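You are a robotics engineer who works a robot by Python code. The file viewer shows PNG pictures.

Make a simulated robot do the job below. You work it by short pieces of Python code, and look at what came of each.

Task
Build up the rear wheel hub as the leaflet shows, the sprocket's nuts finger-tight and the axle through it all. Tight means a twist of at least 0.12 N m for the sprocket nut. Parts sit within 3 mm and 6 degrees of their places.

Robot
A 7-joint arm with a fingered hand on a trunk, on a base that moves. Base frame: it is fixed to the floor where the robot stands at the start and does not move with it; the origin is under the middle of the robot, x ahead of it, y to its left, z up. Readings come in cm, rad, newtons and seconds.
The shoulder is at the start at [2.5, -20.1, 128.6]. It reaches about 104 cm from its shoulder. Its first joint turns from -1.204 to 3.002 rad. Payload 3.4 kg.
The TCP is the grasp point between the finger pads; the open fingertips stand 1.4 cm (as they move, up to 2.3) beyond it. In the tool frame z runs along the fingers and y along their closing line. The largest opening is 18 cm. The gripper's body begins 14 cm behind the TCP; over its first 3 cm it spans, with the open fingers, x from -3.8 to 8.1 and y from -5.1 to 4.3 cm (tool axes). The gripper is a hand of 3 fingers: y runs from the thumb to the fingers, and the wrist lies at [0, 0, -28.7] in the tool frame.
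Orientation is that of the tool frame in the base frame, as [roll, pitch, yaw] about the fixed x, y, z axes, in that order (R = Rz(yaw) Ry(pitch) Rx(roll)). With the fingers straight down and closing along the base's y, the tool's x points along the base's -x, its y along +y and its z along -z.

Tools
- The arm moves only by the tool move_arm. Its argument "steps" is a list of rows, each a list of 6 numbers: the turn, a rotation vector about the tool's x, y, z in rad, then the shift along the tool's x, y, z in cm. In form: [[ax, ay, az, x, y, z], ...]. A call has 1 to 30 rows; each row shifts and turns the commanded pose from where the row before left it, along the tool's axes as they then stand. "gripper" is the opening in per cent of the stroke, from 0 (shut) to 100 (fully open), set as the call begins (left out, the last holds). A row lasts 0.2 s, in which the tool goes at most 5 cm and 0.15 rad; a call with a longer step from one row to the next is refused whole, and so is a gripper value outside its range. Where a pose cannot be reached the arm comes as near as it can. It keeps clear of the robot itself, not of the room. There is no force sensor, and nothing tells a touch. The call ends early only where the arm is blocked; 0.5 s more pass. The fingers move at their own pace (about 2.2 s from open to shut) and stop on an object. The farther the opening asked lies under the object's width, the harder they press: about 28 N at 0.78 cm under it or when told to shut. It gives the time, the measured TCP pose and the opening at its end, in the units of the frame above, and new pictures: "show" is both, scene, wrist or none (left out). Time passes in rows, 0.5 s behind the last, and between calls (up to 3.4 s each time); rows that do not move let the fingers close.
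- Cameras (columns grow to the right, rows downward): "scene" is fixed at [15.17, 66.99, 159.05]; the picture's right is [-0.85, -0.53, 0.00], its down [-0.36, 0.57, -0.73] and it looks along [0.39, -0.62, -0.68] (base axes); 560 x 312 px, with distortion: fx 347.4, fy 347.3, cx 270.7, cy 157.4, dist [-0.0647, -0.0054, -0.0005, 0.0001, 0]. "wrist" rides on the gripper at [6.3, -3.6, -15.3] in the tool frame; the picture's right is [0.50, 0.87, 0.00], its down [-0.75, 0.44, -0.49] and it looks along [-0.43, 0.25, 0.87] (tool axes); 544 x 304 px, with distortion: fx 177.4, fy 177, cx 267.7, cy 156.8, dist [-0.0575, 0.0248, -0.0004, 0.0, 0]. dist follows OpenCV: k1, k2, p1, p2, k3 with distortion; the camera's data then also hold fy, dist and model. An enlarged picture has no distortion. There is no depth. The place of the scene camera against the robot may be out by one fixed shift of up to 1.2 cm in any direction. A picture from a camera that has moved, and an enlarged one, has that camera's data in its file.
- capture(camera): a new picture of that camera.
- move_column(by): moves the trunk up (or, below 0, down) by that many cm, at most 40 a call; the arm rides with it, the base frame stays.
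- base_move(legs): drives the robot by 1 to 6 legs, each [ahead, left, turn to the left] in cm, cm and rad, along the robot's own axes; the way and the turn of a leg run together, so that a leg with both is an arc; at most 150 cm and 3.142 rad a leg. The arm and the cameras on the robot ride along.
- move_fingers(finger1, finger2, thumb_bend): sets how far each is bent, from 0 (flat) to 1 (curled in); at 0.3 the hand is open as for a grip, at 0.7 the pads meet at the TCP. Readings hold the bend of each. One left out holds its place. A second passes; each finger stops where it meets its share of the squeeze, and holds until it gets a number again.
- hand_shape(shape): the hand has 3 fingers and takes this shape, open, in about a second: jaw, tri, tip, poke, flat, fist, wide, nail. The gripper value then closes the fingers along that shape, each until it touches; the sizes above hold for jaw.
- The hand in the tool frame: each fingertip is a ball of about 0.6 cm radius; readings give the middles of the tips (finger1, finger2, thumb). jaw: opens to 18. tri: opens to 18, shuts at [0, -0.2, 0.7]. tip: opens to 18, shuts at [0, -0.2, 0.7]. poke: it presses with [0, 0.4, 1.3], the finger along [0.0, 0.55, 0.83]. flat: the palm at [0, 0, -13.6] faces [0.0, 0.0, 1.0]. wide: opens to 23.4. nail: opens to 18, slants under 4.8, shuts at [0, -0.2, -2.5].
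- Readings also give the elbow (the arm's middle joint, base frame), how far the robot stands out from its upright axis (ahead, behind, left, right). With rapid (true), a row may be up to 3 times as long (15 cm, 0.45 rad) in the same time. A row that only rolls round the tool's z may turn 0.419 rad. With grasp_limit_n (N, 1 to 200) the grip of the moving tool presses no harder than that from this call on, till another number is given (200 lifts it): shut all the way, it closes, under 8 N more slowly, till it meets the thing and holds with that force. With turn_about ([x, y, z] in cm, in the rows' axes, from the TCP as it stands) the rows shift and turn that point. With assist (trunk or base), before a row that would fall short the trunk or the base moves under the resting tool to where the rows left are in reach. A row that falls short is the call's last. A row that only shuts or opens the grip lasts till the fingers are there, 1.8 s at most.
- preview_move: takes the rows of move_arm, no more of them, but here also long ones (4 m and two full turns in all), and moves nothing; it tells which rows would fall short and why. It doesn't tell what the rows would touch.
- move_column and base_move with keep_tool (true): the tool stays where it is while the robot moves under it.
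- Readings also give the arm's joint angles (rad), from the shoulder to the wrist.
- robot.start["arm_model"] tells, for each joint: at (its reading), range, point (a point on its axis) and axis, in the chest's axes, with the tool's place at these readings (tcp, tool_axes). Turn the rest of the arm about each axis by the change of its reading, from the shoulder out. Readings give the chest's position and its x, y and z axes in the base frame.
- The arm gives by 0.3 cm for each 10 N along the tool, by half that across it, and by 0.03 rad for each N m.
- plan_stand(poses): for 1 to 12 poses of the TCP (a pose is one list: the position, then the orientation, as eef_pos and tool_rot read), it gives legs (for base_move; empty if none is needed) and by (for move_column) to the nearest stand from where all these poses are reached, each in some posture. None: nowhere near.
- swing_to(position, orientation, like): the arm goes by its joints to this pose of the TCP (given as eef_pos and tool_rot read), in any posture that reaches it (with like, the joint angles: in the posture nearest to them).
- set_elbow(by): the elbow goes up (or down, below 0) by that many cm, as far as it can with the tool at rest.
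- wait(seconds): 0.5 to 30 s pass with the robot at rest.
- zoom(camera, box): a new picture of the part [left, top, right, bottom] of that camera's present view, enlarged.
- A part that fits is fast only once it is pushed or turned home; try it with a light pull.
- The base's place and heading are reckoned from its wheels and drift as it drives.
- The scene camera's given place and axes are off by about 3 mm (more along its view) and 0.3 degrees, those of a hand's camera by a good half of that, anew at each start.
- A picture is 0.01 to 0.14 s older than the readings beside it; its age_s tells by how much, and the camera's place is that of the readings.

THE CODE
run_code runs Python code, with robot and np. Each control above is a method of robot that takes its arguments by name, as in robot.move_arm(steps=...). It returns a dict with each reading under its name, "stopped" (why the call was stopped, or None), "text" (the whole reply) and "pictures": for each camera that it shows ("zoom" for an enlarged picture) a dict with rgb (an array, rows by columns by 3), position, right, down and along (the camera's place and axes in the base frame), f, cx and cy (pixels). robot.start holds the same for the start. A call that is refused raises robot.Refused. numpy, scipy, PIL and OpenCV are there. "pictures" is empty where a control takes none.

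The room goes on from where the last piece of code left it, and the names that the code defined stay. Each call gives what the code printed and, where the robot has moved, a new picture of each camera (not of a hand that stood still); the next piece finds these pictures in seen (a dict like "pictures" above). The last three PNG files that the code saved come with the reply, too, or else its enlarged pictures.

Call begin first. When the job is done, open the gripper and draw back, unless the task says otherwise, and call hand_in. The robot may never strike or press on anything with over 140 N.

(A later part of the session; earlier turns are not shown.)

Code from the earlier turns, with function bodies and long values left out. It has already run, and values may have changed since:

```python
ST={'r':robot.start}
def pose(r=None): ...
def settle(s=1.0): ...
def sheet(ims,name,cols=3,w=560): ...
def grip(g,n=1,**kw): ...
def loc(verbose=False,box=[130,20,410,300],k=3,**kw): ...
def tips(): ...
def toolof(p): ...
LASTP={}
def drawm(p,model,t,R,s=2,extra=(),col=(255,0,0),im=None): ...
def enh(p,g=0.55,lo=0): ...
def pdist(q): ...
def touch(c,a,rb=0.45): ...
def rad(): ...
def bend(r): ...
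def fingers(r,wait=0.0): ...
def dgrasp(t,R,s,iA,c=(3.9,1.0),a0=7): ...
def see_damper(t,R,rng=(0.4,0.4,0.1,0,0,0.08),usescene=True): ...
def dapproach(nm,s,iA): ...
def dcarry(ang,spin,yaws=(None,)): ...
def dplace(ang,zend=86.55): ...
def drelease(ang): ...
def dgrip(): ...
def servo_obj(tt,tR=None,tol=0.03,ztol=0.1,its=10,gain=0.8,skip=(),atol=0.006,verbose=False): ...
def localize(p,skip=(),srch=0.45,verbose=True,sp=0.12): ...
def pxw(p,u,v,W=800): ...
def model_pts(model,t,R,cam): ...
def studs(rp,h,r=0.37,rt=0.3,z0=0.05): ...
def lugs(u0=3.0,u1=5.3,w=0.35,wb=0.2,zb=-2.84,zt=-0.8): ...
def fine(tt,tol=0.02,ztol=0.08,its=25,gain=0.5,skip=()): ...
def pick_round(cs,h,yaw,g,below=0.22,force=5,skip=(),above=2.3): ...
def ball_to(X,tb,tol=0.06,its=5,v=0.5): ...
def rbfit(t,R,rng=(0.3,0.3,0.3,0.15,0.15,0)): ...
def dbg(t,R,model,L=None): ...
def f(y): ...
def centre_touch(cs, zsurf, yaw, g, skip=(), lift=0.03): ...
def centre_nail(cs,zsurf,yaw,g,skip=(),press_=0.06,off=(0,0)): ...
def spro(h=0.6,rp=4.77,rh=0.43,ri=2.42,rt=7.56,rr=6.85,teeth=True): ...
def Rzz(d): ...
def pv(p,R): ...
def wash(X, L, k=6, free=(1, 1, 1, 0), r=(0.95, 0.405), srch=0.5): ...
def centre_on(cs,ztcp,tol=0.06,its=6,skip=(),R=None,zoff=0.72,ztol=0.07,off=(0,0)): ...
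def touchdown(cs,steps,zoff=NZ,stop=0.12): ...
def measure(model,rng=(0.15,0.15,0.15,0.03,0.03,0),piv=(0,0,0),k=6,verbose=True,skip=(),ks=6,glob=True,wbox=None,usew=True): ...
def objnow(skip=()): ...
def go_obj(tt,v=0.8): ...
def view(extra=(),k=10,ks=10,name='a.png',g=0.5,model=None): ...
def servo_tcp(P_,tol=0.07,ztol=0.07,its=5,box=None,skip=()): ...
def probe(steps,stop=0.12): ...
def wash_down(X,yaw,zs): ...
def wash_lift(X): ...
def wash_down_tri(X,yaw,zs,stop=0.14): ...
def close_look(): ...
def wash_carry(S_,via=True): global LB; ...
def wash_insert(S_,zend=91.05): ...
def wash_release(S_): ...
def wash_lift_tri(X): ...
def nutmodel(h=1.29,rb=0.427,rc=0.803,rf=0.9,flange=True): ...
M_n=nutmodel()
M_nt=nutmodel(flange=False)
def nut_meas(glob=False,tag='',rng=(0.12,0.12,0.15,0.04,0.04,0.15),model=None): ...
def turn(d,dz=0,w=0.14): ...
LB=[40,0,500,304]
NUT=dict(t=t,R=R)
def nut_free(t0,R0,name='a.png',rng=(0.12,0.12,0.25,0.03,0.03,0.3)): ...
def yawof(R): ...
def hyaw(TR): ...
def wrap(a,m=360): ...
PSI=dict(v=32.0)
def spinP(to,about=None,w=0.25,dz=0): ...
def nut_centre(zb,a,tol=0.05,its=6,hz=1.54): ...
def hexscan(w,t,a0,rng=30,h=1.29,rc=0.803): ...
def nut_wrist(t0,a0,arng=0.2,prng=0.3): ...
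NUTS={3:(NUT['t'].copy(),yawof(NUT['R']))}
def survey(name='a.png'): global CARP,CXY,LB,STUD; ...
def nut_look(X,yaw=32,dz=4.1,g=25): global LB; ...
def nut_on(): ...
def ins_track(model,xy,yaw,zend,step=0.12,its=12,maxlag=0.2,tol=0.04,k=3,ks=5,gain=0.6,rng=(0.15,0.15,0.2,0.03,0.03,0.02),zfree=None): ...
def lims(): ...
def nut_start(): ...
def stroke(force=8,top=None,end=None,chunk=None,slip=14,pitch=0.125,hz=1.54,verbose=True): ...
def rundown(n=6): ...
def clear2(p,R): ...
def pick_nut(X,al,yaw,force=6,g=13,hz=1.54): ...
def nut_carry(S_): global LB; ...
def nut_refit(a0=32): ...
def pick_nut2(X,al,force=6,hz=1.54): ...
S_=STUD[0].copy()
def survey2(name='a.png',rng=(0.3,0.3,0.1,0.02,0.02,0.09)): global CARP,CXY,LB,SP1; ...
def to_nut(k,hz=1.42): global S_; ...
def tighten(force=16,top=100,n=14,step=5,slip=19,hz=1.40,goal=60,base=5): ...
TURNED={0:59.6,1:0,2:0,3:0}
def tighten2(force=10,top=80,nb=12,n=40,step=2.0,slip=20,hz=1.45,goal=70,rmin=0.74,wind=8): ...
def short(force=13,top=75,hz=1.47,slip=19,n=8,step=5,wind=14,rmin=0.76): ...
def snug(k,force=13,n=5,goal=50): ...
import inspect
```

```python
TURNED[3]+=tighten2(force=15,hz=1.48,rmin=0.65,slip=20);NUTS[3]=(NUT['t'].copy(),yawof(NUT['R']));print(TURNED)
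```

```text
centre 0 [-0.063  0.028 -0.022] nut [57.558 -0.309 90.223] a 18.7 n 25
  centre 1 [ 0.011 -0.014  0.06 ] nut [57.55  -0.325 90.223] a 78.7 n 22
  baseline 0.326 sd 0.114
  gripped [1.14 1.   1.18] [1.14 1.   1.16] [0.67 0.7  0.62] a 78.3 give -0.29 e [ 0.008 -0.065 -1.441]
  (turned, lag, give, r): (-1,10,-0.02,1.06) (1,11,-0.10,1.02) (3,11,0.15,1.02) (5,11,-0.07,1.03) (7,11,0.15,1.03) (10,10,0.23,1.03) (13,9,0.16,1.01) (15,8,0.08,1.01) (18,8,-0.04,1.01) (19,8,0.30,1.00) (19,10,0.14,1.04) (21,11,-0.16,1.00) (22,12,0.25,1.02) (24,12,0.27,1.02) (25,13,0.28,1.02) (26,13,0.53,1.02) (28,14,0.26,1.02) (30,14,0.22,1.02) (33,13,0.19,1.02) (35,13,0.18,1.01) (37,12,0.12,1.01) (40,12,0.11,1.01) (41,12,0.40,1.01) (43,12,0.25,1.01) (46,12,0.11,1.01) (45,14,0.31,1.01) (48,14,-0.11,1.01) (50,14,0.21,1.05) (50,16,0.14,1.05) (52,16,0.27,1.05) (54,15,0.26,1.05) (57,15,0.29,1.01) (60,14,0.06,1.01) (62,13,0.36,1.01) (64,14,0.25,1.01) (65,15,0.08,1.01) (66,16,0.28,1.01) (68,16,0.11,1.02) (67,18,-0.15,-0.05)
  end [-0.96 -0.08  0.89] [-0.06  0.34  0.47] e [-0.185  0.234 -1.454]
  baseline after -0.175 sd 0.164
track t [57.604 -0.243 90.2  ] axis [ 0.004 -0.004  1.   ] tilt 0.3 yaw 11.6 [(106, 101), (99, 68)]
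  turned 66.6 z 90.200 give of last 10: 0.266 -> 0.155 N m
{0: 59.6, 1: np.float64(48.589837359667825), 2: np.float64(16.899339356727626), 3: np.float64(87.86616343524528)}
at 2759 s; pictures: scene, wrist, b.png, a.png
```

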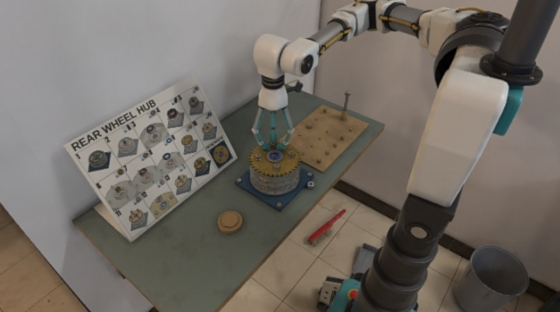

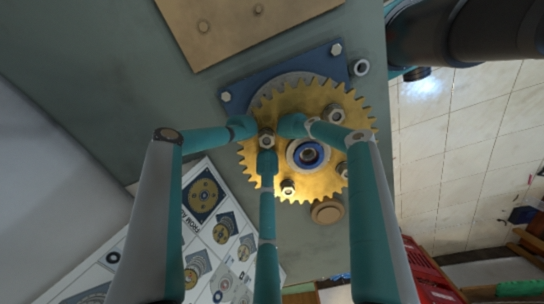

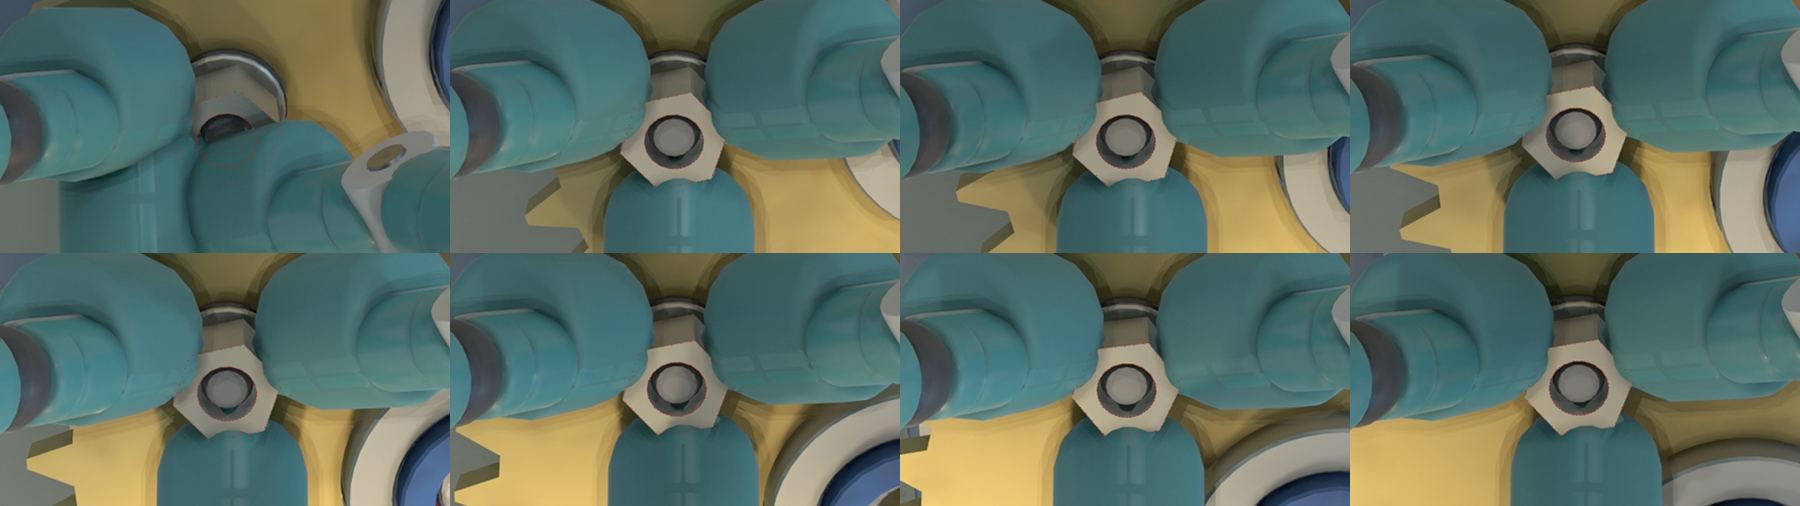

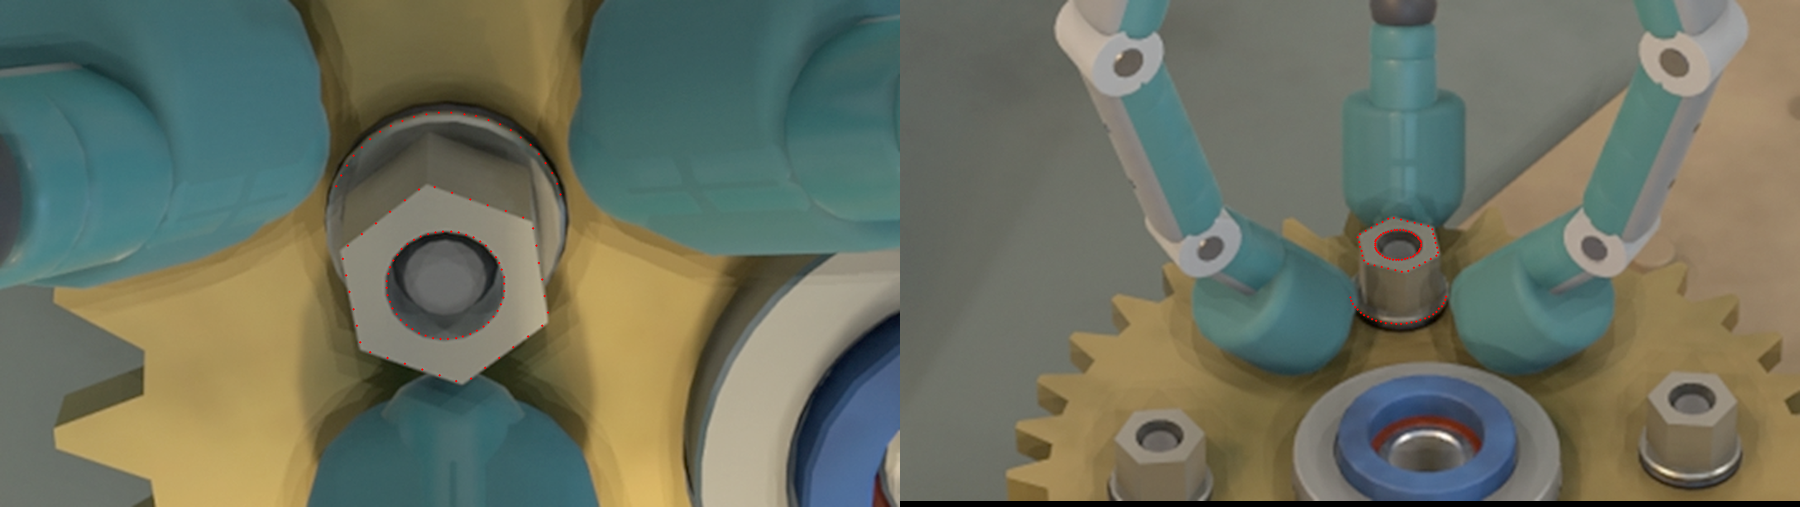

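```python
print([k for k in ST['r'].keys()])
def gives():
    r=ST['r'];return wrap(hyaw(pose()[1])-PSI['v'])
def tighten3(force=15,top=80,n=30,step=2.0,slip=19,hz=1.44,rmin=0.7,wind=8,nb=12):
    zb=NUT['t'][2];a=yawof(NUT['R']);p0=top-(top-a)%60;xy=NUT['t'][:2].copy();S_[:2]=xy
    nut_centre(zb,a,0.08,3,hz);spinP(p0+4);spinP(p0,w=0.05);t,a=nut_centre(zb,p0,tol=0.035,hz=hz,its=10)
    for f in (7,11,15,20,28):
        grip(0,grasp_limit_n=min(force,f));settle(0.9)
        if f>=force: break
    t,a,tp,TR,w,L=nut_wrist(np.r_[xy,zb],a);off=wrap(a-hyaw(TR));ims=[drawm(enh(w,0.7),M_nt,t,Rzz(a))];a00=a;G=[]
    print('  gripped',rad(),tips()[:,2],'a %.1f'%a,'e',t-tp)
    spinP(PSI['v']-wind,w=0.05)
    for i in range(n):
        spinP(PSI['v']-step,w=0.05);g2=gives()
        t,a,tp,TR,w,L=nut_wrist(np.r_[t[:2],zb],a-step/2,arng=0.12,prng=0.12);lagd=wrap(a-hyaw(TR)-off);G.append((a00-a,lagd,wrap(hyaw(TR)-PSI['v']),g2,rad().mean(),tips()[:,2].mean(),PSI['v'],*(t-tp)[:2]))
        ims.append(drawm(enh(w,0.7),M_nt,t,Rzz(a)))
        if lagd>slip or rad().mean()<rmin or rad().min()<0.6 or np.hypot(*(t-tp)[:2])>0.17: break
    G=np.array(G);print('  (turned, lag, giveV, giveR, r, tz):',' '.join('(%.0f,%.0f,%.2f,%.2f,%.2f,%.2f)'%tuple(g[:6]) for g in G));print('  end',rad(),tips()[:,2],'e',(t-tp))
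    grip(12);settle(0.7);m=min(nb,len(G));B=[]
    for rep in range(2):
        spinP(G[-m,6]+step+8,w=0.1);spinP(G[-m,6]+step,w=0.05)
        for p in G[-m:,6]: spinP(p,w=0.05);g2=gives();B.append((wrap(hyaw(toolof(loc(box=LB))[1])-PSI['v']),g2))
    B=np.array(B);d=G[-m:,2:4].mean(0)-B.mean(0);print('  baseline',B.mean(0),B.std(0),'loaded',G[-m:,2:4].mean(0),G[-m:,2:4].std(0),'-> N m (vision, reading)',np.radians(d)/0.03)
    spinP(32);settle(0.6)
    t,R=nut_free(np.r_[t[:2],zb],Rzz(a),name=None,rng=(0.1,0.1,0.05,0.01,0.01,0.06))
    print('  turned %.1f'%(wrap(a00-yawof(R))),'z %.3f'%t[2])
    sheet(ims[::-max(1,len(ims)//8)][:8],'b.png',4,450);sheet([drawm(enh(p,0.7),M_n,t,R) for p in (NUT['w'],NUT['s'])],'a.png',2,900);LASTP['G']=G;LASTP['B']=B;return wrap(a00-yawof(R))
TURNED[3]+=tighten3(force=15);NUTS[3]=(NUT['t'].copy(),yawof(NUT['R']));print(TURNED)
```

```text
['stopped', 'text', 't', 'eef_pos', 'tool_rot', 'width', 'shape', 'bend', 'fingertips', 'joint angles', 'elbow', 'trunk travel left (down, up)', 'robot x, y, heading', 'stands out', 'chest position', 'chest axes', 'pictures']
  centre 1 [ 0.03   0.026 -0.077] nut [57.622 -0.241 90.2  ] a 11.0 n 25
  centre 0 [-0.028 -0.015 -0.011] nut [57.606 -0.253 90.2  ] a 70.7 n 16
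  gripped [1.01 1.08 1.06] [0.62 0.69 0.66] a 70.4 e [-0.046 -0.012 -1.428]
  (turned, lag, giveV, giveR, r, tz): (-0,10,0.21,-0.01,1.03,0.65) (-0,12,0.23,0.33,1.06,0.64) (-1,14,0.44,0.21,1.07,0.69) (0,15,0.43,0.32,1.07,0.69) (1,17,0.35,0.25,1.03,0.69) (1,18,0.53,0.31,1.05,0.62) (2,19,0.90,0.70,1.03,0.63)
  end [1.06 0.96 1.06] [0.67 0.56 0.66] e [-0.076 -0.048 -1.459]
  baseline [0.295 0.062] [0.093 0.103] loaded [0.44 0.3 ] [0.215 0.196] -> N m (vision, reading) [0.085 0.138]
track t [57.515 -0.33  90.211] axis [ 0.007 -0.005  1.   ] tilt 0.5 yaw 67.7 [(104, 99), (101, 62)]
  turned 2.7 z 90.211
{0: 59.6, 1: np.float64(48.589837359667825), 2: np.float64(16.899339356727626), 3: np.float64(90.55797560891423)}
at 2791 s; pictures: scene, wrist, b.png, a.png
```

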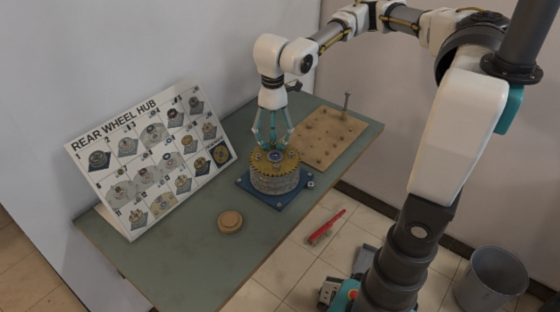

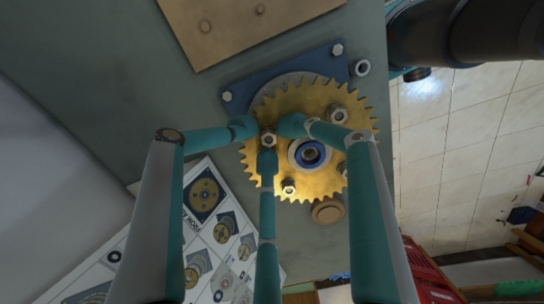

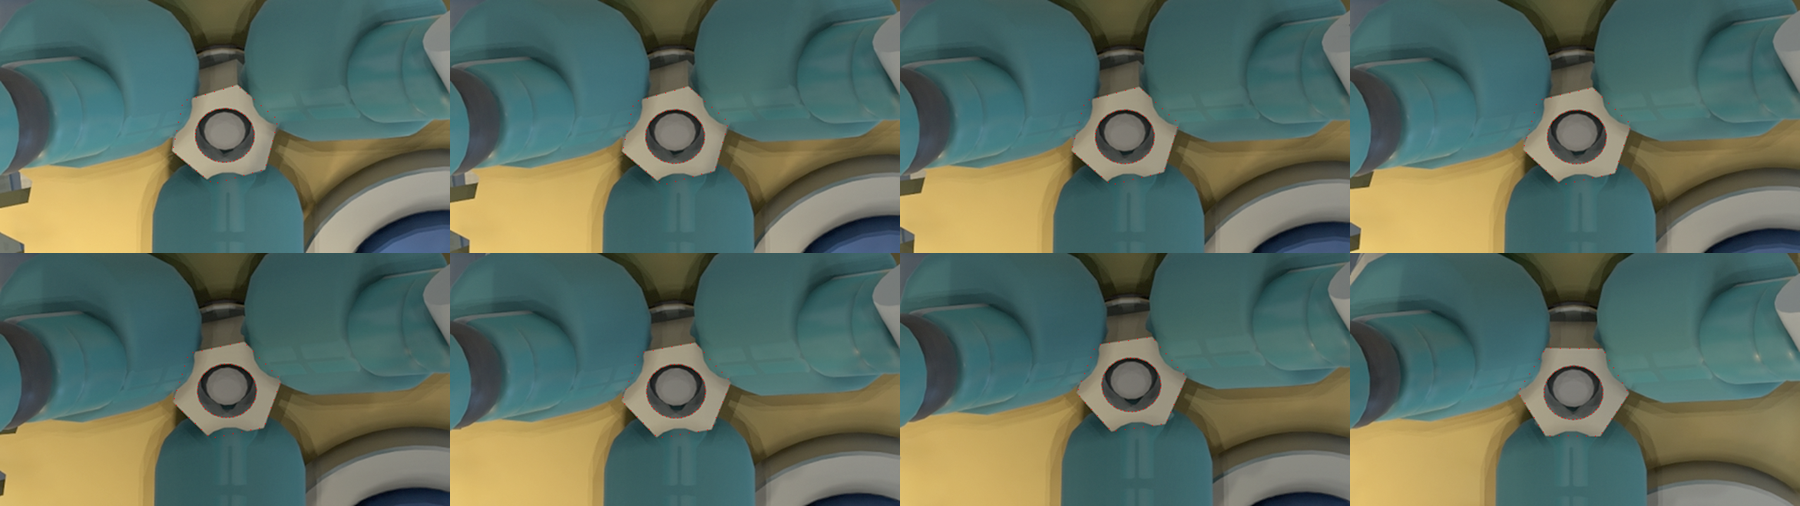

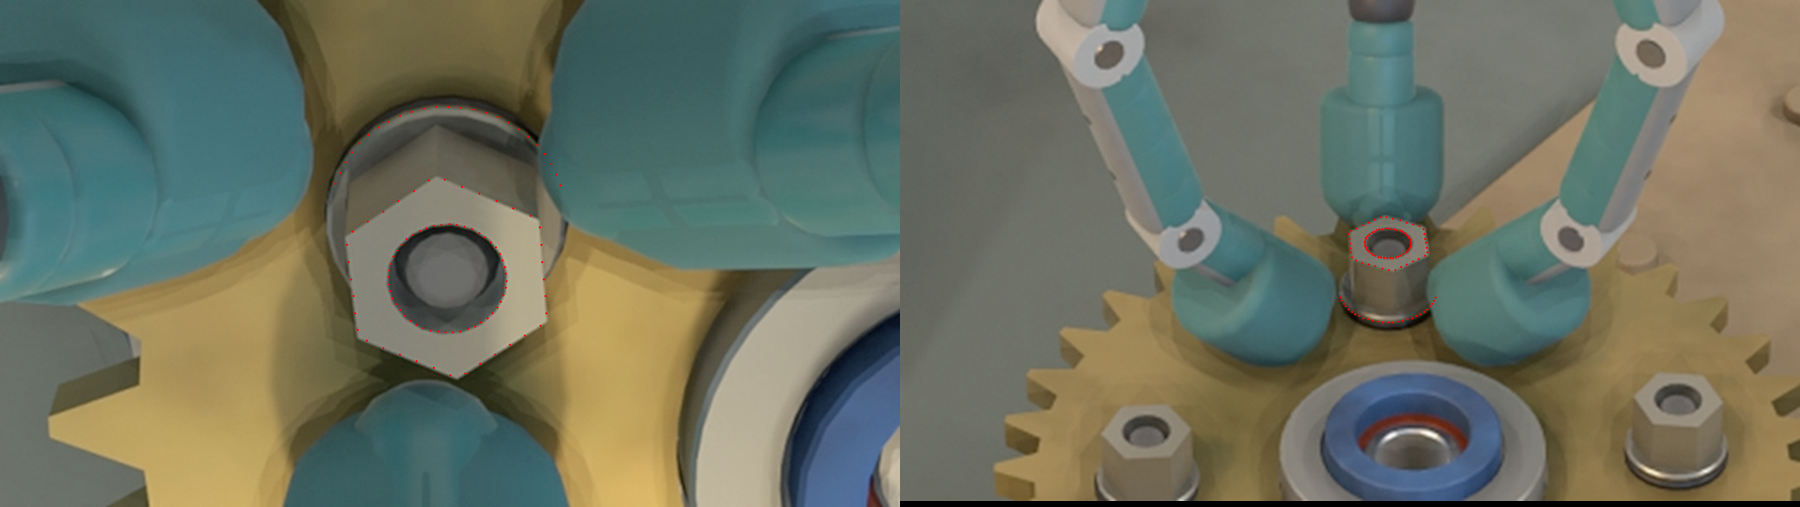

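```python
def rel_to(k,j):
    # nut k predicted from the carrier's turn seen at nut j
    return
to_nut(2);TURNED[2]+=tighten3(force=15,n=36);NUTS[2]=(NUT['t'].copy(),yawof(NUT['R']));print(TURNED)
```

```text
servo_tcp 1 err [ 0.041  0.076 -0.081] n 31 zaxis [-0.001 -0.003 -1.   ]
track t [50.822  0.578 90.207] axis [0.004 0.007 1.   ] tilt 0.4 yaw 27.0 [(106, 105), (109, 85)]
  centre 2 [-0.014 -0.03  -0.012] nut [50.832  0.588 90.207] a 26.0 n 29
  centre 4 [-0.004 -0.028  0.002] nut [50.836  0.592 90.207] a 26.0 n 28
  gripped [1.01 0.92 0.73] [0.6  0.55 0.63] a 27.4 e [-0.018  0.017 -1.472]
  (turned, lag, giveV, giveR, r, tz): (1,9,0.32,0.10,0.90,0.63) (1,10,0.36,-0.02,0.90,0.63) (3,11,0.41,0.26,0.91,0.61) (4,12,0.30,0.03,0.91,0.61) (5,13,0.42,0.14,0.91,0.61) (6,14,0.32,0.19,0.89,0.58) (6,15,0.30,0.07,0.91,0.59) (8,16,0.43,0.12,0.91,0.59) (9,17,0.44,0.34,0.91,0.59) (10,18,0.37,0.21,0.91,0.59) (11,19,0.45,0.26,0.91,0.59)
  end [1.1  0.9  0.73] [0.64 0.51 0.63] e [-0.135  0.02  -1.453]
  baseline [0.169 0.024] [0.172 0.11 ] loaded [0.375 0.155] [0.056 0.106] -> N m (vision, reading) [0.12  0.076]
track t [50.84   0.594 90.209] axis [0.005 0.008 1.   ] tilt 0.5 yaw 15.2 [(109, 109), (98, 61)]
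  turned 12.3 z 90.209
{0: 59.6, 1: np.float64(48.589837359667825), 2: np.float64(29.15375580907339), 3: np.float64(90.55797560891423)}
at 2841 s; pictures: scene, wrist, b.png, a.png
```

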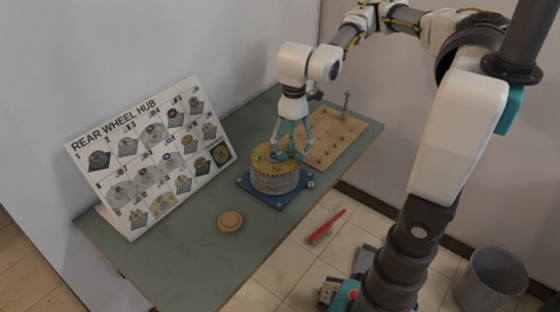

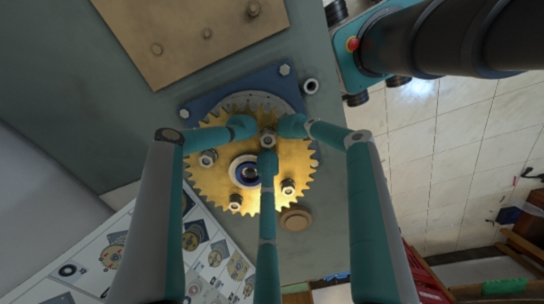

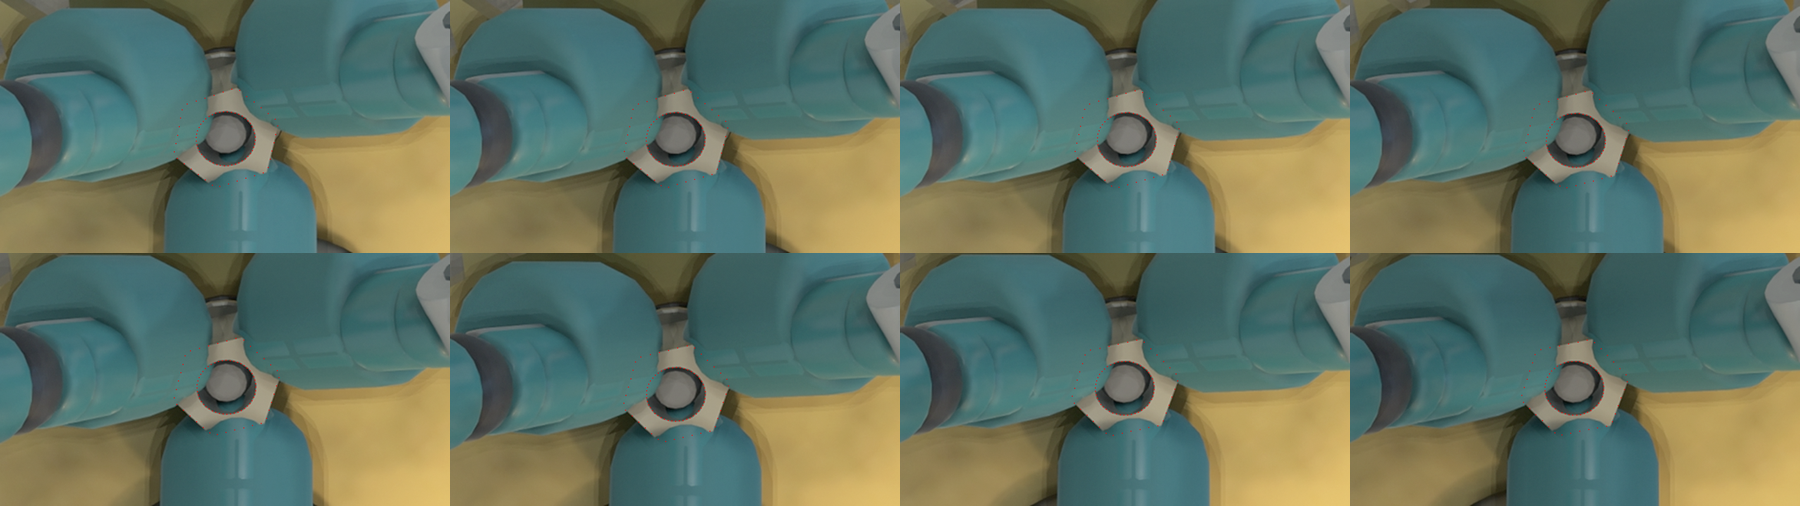

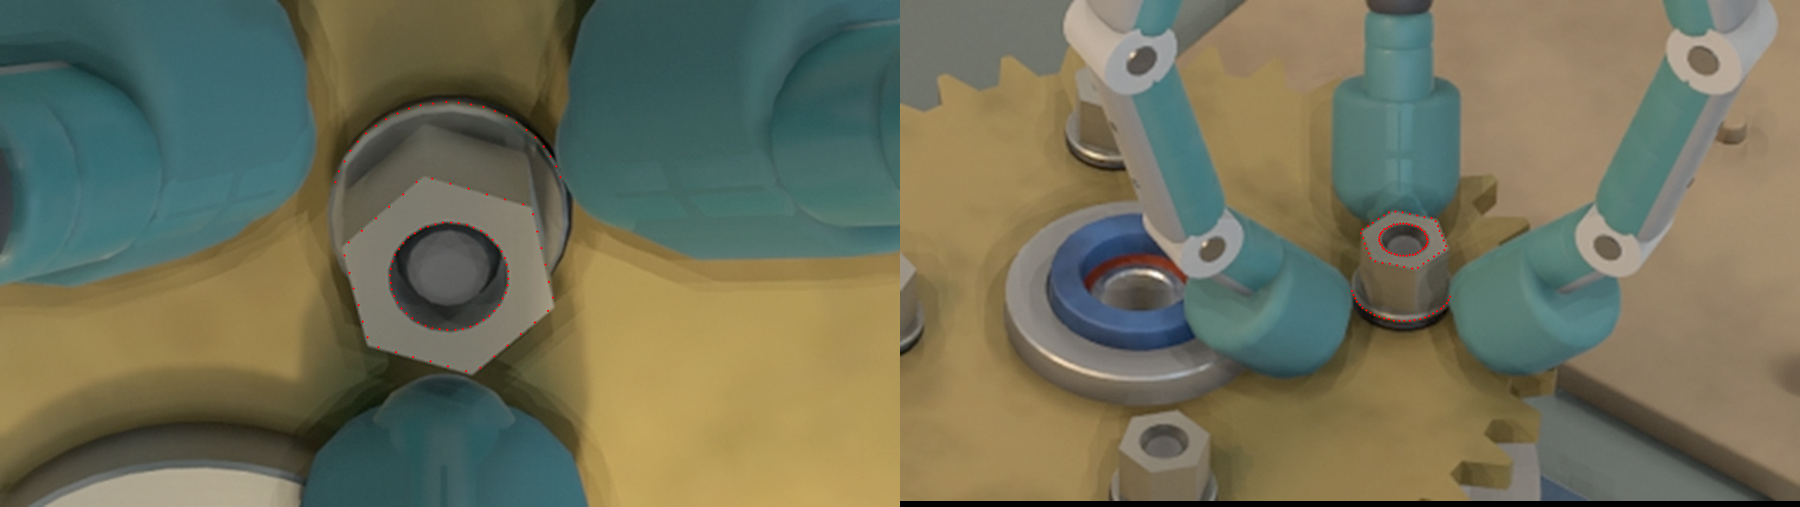

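```python
src=inspect.getsource(tighten3)
src=src.replace('''    for f in (7,11,15,20,28):
        grip(0,grasp_limit_n=min(force,f));settle(0.9)
        if f>=force: break
''','''    for tr in range(5):
        rr=[]
        for f in (6,9,12,15,20,28):
            grip(0,grasp_limit_n=min(force,f));settle(0.9);rr.append(round(float(rad().mean()),2))
            if f>=force: break
        print('  grip',rr,rad())
        if rad().mean()>rfirm and rad().min()>rfirm-0.12 or tr==4: break
        grip(12);settle(0.7);t,a=nut_centre(zb,a,tol=0.035,hz=hz+[0.05,-0.03,0.08,0.0][tr],its=6)
''').replace('wind=8,nb=12','wind=8,nb=12,rfirm=0.98')
exec(src);T3SRC=src
TURNED[2]+=tighten3(force=15,n=36);NUTS[2]=(NUT['t'].copy(),yawof(NUT['R']));print(TURNED)
```

```text
centre 0 [-0.068  0.007  0.026] nut [50.855  0.606 90.209] a 14.6 n 27
  centre 0 [ 0.005 -0.019  0.023] nut [50.849  0.595 90.209] a 74.7 n 29
  grip [0.98, 0.98, 0.96, 0.96] [1.03 1.03 0.82]
  centre 2 [-0.004 -0.012 -0.011] nut [50.823  0.598 90.209] a 74.7 n 30
  grip [1.14, 1.05, 1.06, 1.06] [1.03 1.2  0.96]
  gripped [1.03 1.2  0.96] [0.71 0.74 0.67] a 74.7 e [-0.033  0.073 -1.47 ]
  (turned, lag, giveV, giveR, r, tz): (0,10,0.26,0.13,0.99,0.71) (1,10,0.36,0.18,0.99,0.71) (2,11,0.35,0.18,0.99,0.71) (6,10,0.29,0.29,1.00,0.66) (10,8,0.18,0.22,1.00,0.66) (11,9,0.31,0.05,1.01,0.63) (12,9,0.52,0.39,1.05,0.65) (13,10,0.41,0.21,1.05,0.65) (15,11,0.45,0.49,1.05,0.65) (17,10,0.44,0.20,1.05,0.65) (19,10,0.37,0.19,1.05,0.65) (19,12,0.52,0.36,1.03,0.67) (19,14,0.67,0.47,1.03,0.67) (18,17,0.65,0.46,1.06,0.73) (19,18,0.57,0.40,1.09,0.72) (20,20,0.25,0.22,1.09,0.72)
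  end [1.12 1.19 0.96] [0.78 0.7  0.67] e [-0.085  0.064 -1.523]
  baseline [ 0.054 -0.122] [0.179 0.095] loaded [0.446 0.305] [0.145 0.135] -> N m (vision, reading) [0.228 0.249]
track t [50.843  0.601 90.202] axis [-0.005  0.008  1.   ] tilt 0.5 yaw 56.2 [(108, 107), (100, 84)]
  turned 18.6 z 90.202
{0: 59.6, 1: np.float64(48.589837359667825), 2: np.float64(47.73972177606889), 3: np.float64(90.55797560891423)}
at 2897 s; pictures: scene, wrist, b.png, a.png
```

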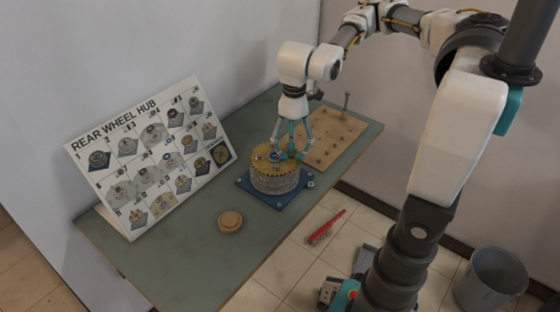

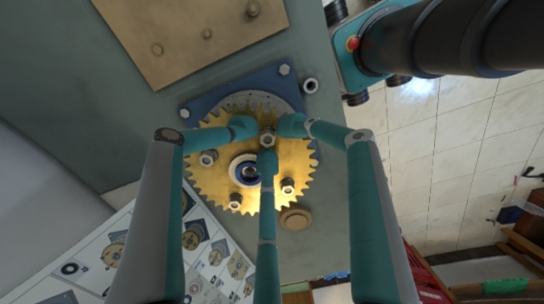

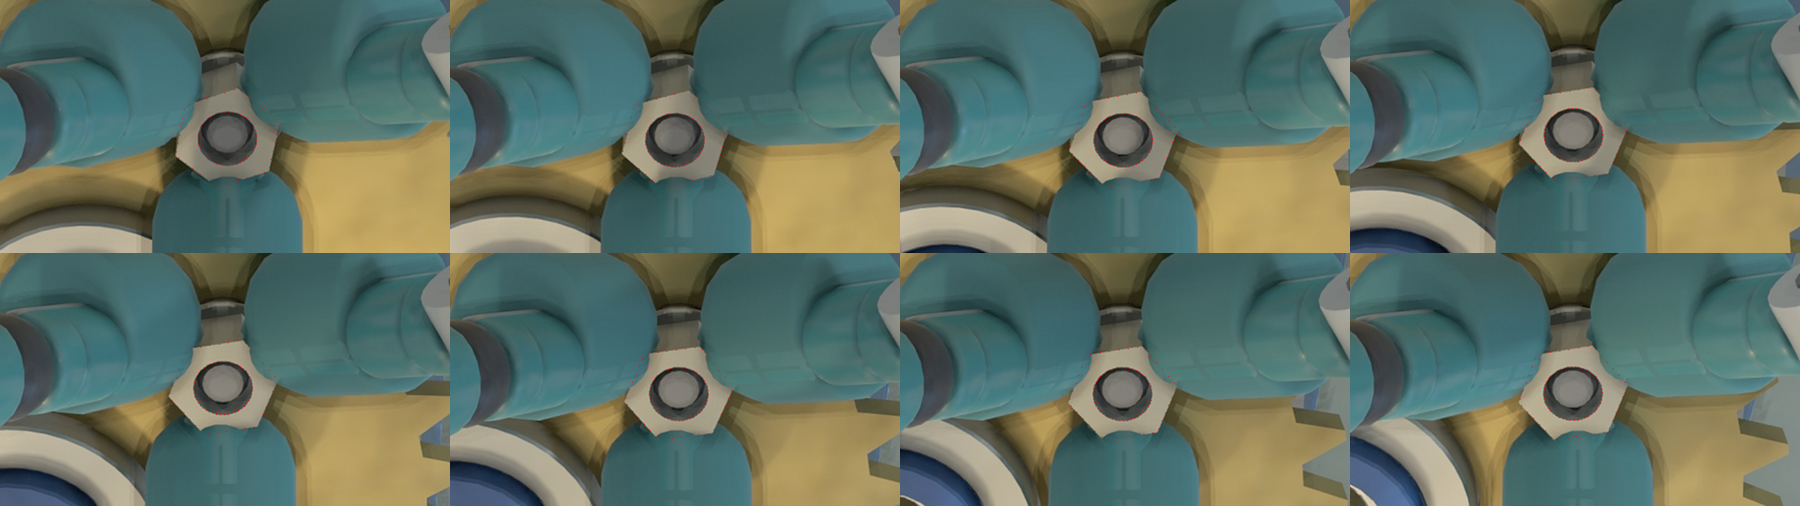

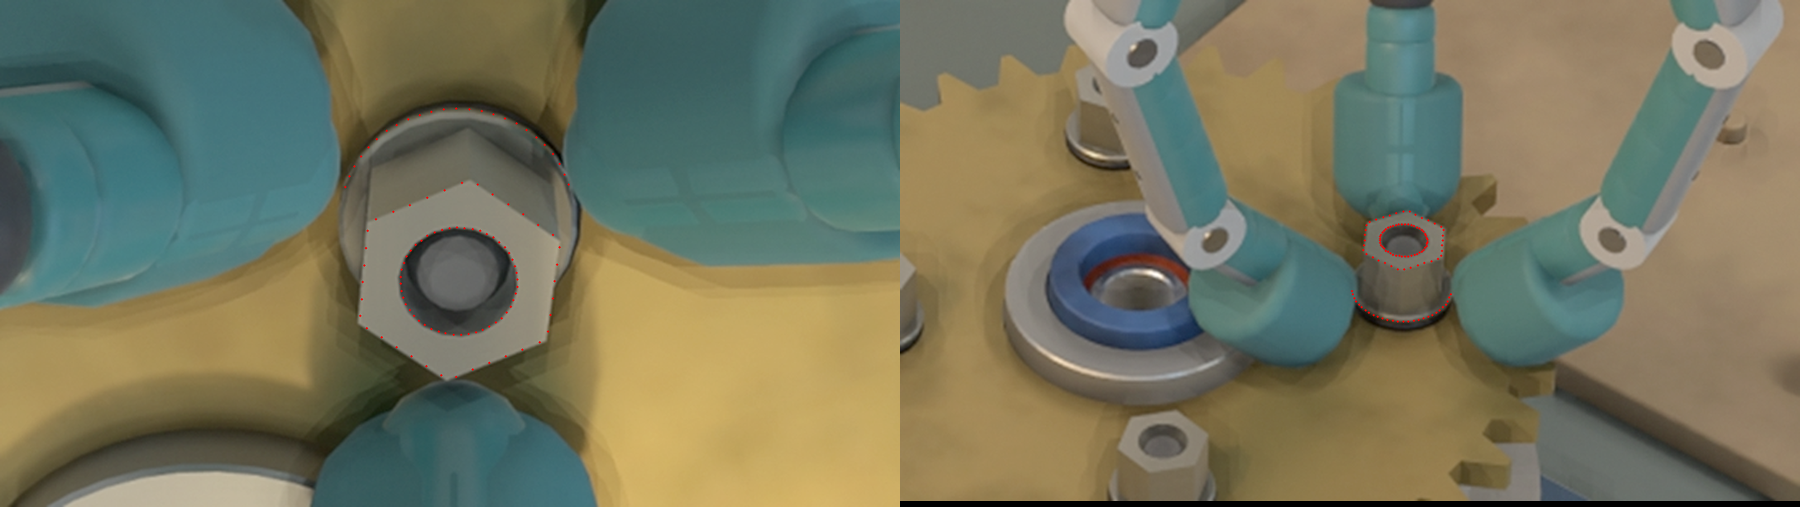

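```python
to_nut(1);TURNED[1]+=tighten3(force=15,n=36,hz=1.47);NUTS[1]=(NUT['t'].copy(),yawof(NUT['R']));print(TURNED)
```

```text
servo_tcp 1 err [ 0.011 -0.023 -0.104] n 30 zaxis [-0.     0.002 -1.   ]
track t [51.774  7.291 90.207] axis [0.006 0.007 1.   ] tilt 0.5 yaw -15.2 [(109, 109), (101, 95)]
  centre 1 [-0.017  0.004  0.052] nut [51.801  7.296 90.207] a -15.5 n 29
  centre 1 [-0.007 -0.019  0.055] nut [51.796  7.295 90.207] a 44.9 n 20
  grip [1.13, 1.08, 1.06, 1.06] [1.16 1.02 1.  ]
  gripped [1.16 1.02 1.  ] [0.66 0.63 0.67] a 45.3 e [-0.047 -0.013 -1.401]
  (turned, lag, giveV, giveR, r, tz): (0,9,0.06,-0.13,0.90,0.59) (0,12,0.06,-0.02,0.96,0.59) (0,13,0.37,0.14,0.91,0.58) (1,14,0.20,0.25,0.96,0.57) (1,16,0.12,0.08,0.96,0.57) (4,16,0.38,0.41,0.96,0.57) (6,16,0.27,0.24,0.98,0.58) (8,16,0.44,0.29,0.95,0.57) (15,10,0.30,0.28,0.97,0.59) (18,10,-0.35,-0.52,-0.16,0.17)
  end [-0.9  -0.07  0.48] [-0.16  0.15  0.52] e [-0.314  0.252 -1.541]
  baseline [-0.01  -0.162] [0.142 0.084] loaded [0.186 0.101] [0.219 0.259] -> N m (vision, reading) [0.114 0.153]
track t [51.76   7.284 90.21 ] axis [0.007 0.002 1.   ] tilt 0.4 yaw 28.6 [(110, 110), (102, 88)]
  turned 16.8 z 90.210
{0: 59.6, 1: np.float64(65.3647786821264), 2: np.float64(47.73972177606889), 3: np.float64(90.55797560891423)}
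at 2945 s; pictures: scene, wrist, b.png, a.png
```

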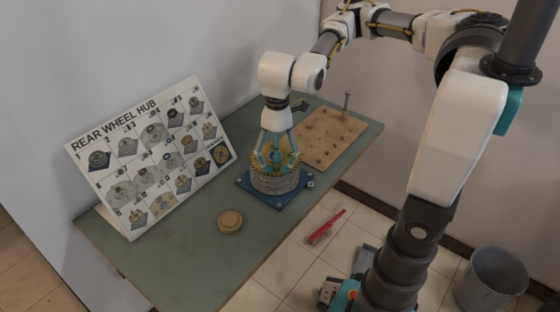

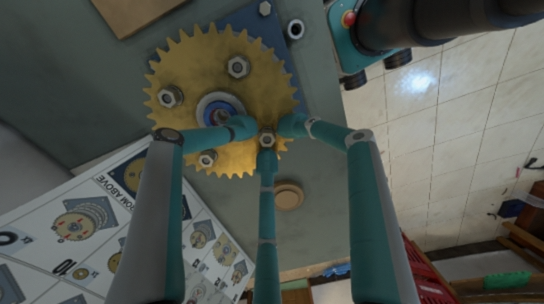

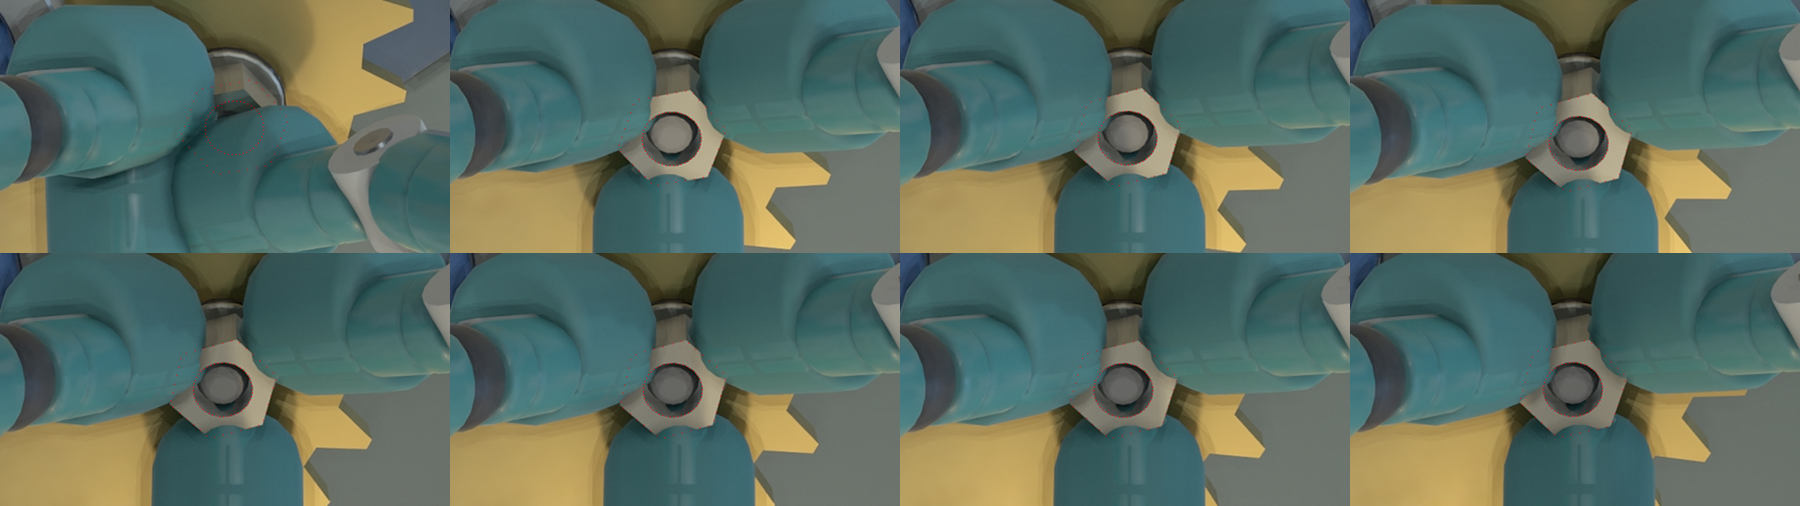

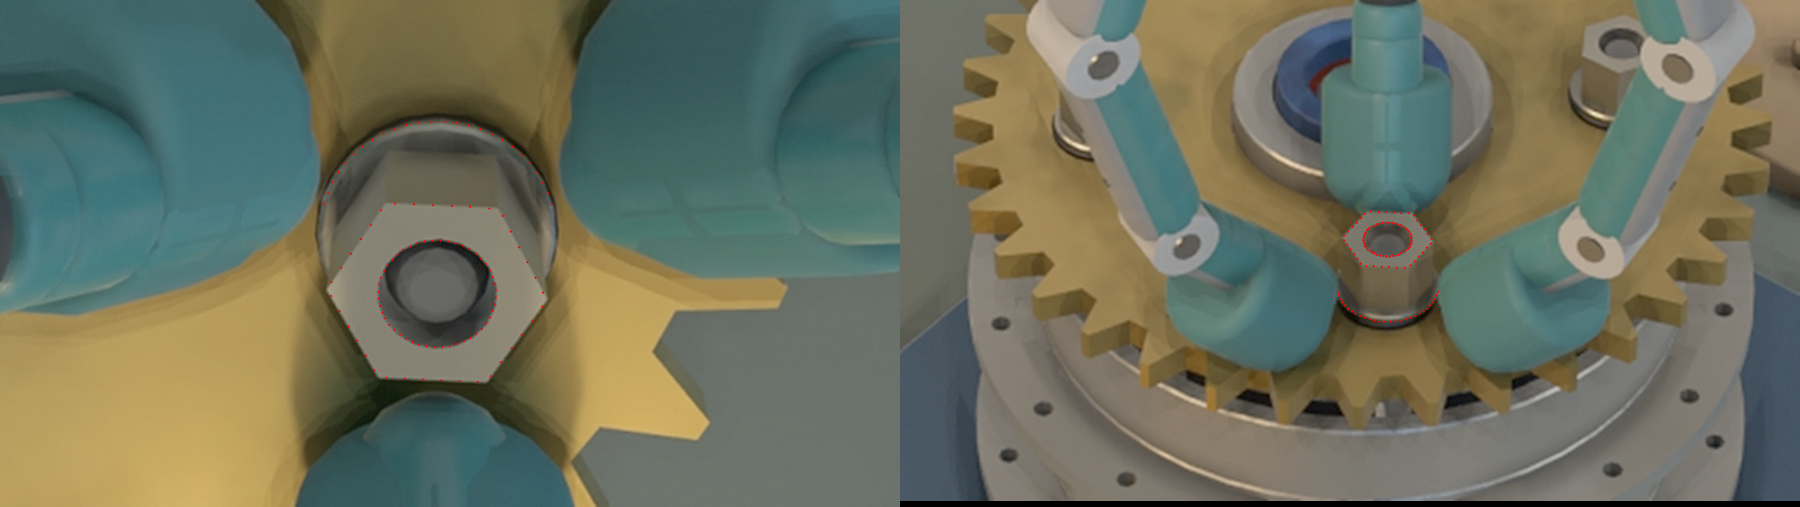

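```python
to_nut(0);TURNED[0]+=tighten3(force=14,n=30,hz=1.45,slip=18);NUTS[0]=(NUT['t'].copy(),yawof(NUT['R']));print(TURNED)
```

```text
servo_tcp 1 err [ 0.01  -0.081 -0.043] n 28 zaxis [-0.003  0.004 -1.   ]
track t [58.404  6.423 90.262] axis [ 0.008 -0.007  1.   ] tilt 0.6 yaw 38.7 [(75, 51), (106, 96)]
  centre 1 [ 0.06  -0.049  0.038] nut [58.438  6.335 90.262] a 36.6 n 23
  centre 4 [ 0.011  0.014 -0.   ] nut [58.435  6.338 90.262] a 36.7 n 29
  grip [1.15, 1.15, 1.08, 1.06] [1.11 1.12 0.94]
  gripped [1.11 1.12 0.94] [0.71 0.68 0.69] a 37.3 e [-0.039  0.027 -1.412]
  (turned, lag, giveV, giveR, r, tz): (0,10,-0.06,-0.15,1.04,0.69) (-0,12,0.07,0.07,1.03,0.65) (1,13,0.18,0.01,1.03,0.65) (1,15,0.37,0.40,1.03,0.65) (1,17,0.16,0.05,1.03,0.65) (0,19,0.20,0.10,1.03,0.65)
  end [1.14 1.01 0.94] [0.59 0.66 0.69] e [-0.054  0.008 -1.443]
  baseline [-0.013 -0.154] [0.14  0.117] loaded [0.154 0.08 ] [0.13  0.166] -> N m (vision, reading) [0.097 0.136]
track t [58.415  6.354 90.207] axis [0.006 0.003 1.   ] tilt 0.4 yaw 36.4 [(107, 107), (98, 84)]
  turned 0.9 z 90.207
{0: np.float64(60.50304466904712), 1: np.float64(65.3647786821264), 2: np.float64(47.73972177606889), 3: np.float64(90.55797560891423)}
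at 2985 s; pictures: scene, wrist, b.png, a.png
```

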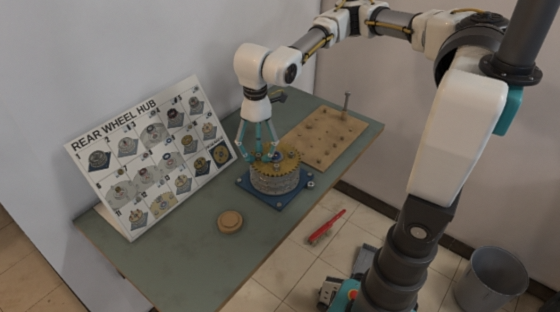

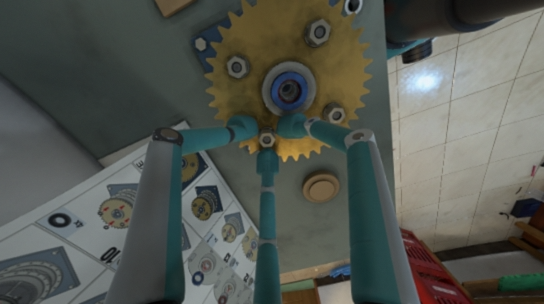

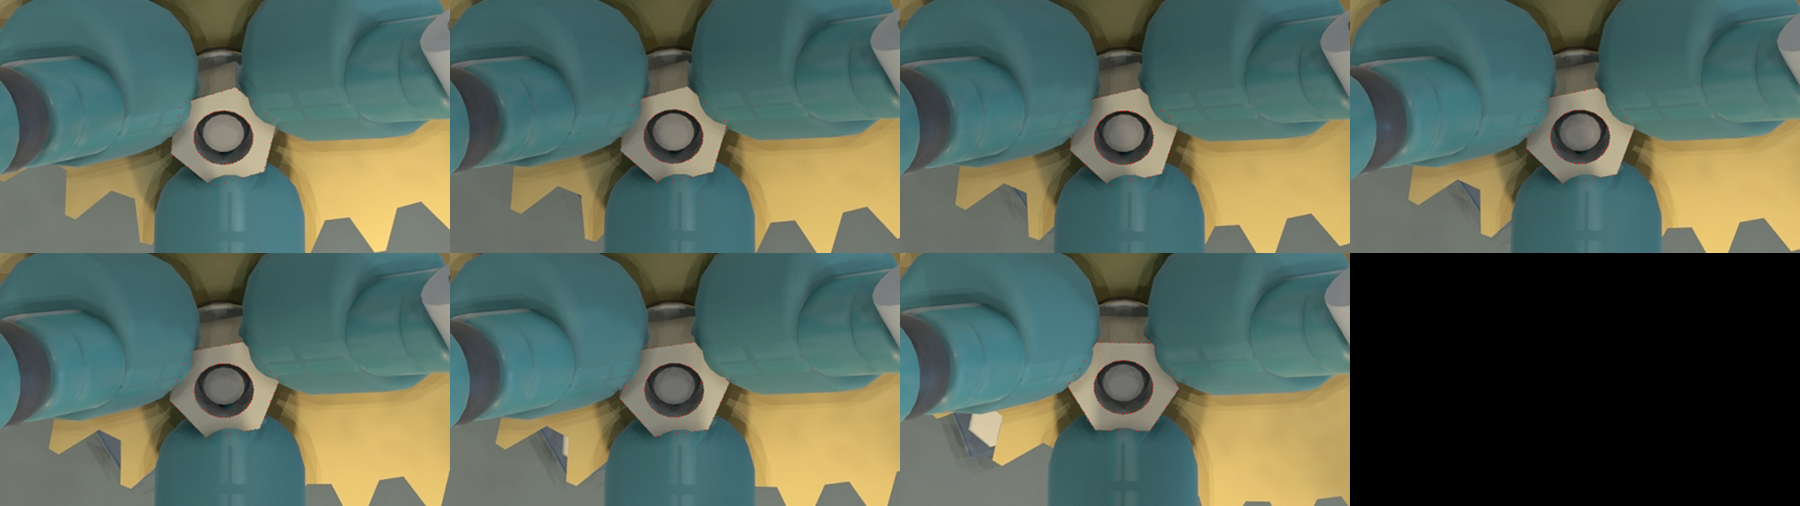

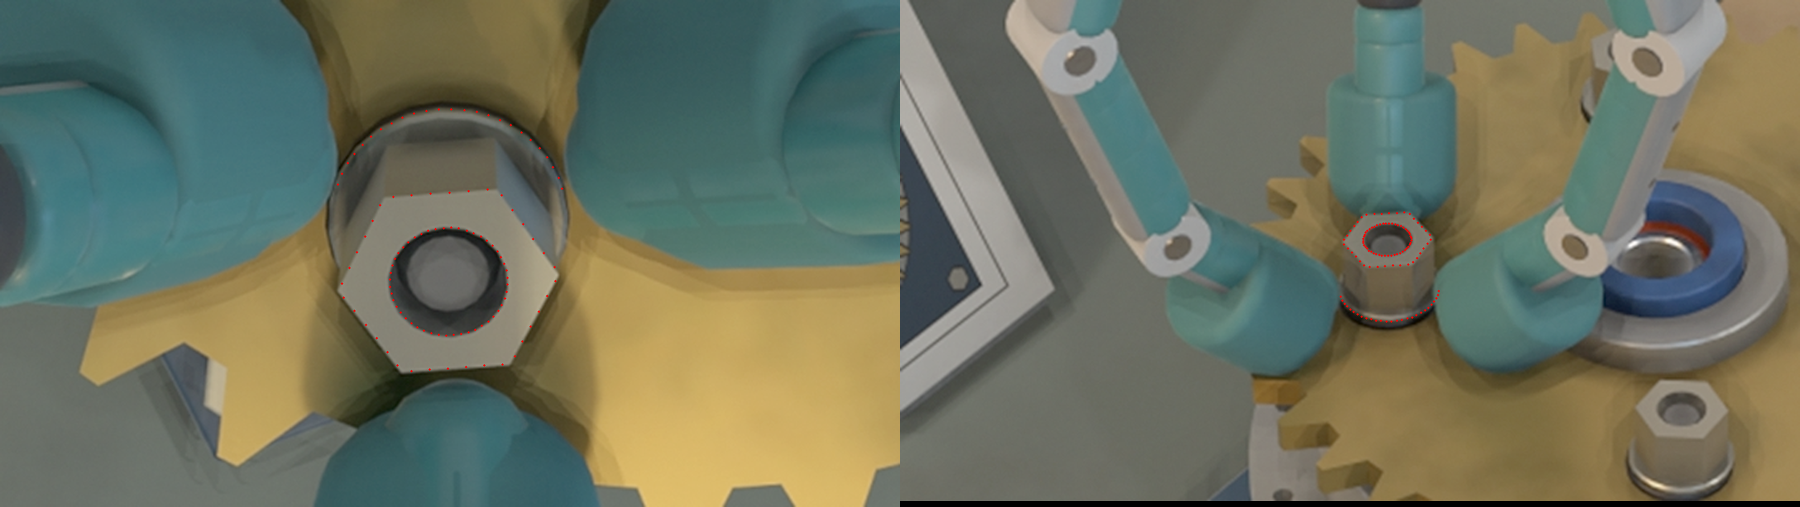

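```python
to_nut(1);TURNED[1]+=tighten3(force=13.5,n=30,hz=1.45,slip=18,rfirm=1.02,rmin=0.88);NUTS[1]=(NUT['t'].copy(),yawof(NUT['R']));print(TURNED)
```

```text
servo_tcp 1 err [-0.044  0.054 -0.132] n 30 zaxis [-0.005 -0.002 -1.   ]
track t [51.756  7.263 90.199] axis [-0.002  0.007  1.   ] tilt 0.4 yaw 29.6 [(110, 110), (103, 57)]
  centre 0 [0.031 0.058 0.024] nut [51.748  7.265 90.199] a 29.1 n 30
  centre 1 [-0.01  -0.03   0.044] nut [51.749  7.27  90.199] a 29.0 n 29
  grip [1.06, 0.99, 0.99, 1.03] [0.95 1.07 1.06]
  gripped [0.95 1.07 1.06] [0.57 0.58 0.55] a 29.4 e [-0.02  -0.023 -1.405]
  (turned, lag, giveV, giveR, r, tz): (-3,12,-0.07,-0.21,0.75,0.58)
  end [0.8  0.74 0.7 ] [0.61 0.63 0.49] e [-0.015  0.024 -1.526]
  baseline [ 0.039 -0.214] [0.05 0.  ] loaded [-0.07  -0.214] [0. 0.] -> N m (vision, reading) [-0.063  0.   ]
track t [51.724  7.258 90.192] axis [ 0.006 -0.001  1.   ] tilt 0.4 yaw 29.4 [(109, 109), (100, 94)]
  turned -0.0 z 90.192
{0: np.float64(60.50304466904712), 1: np.float64(65.35005073282233), 2: np.float64(47.73972177606889), 3: np.float64(90.55797560891423)}
at 3013 s; pictures: scene, wrist, b.png, a.png
```

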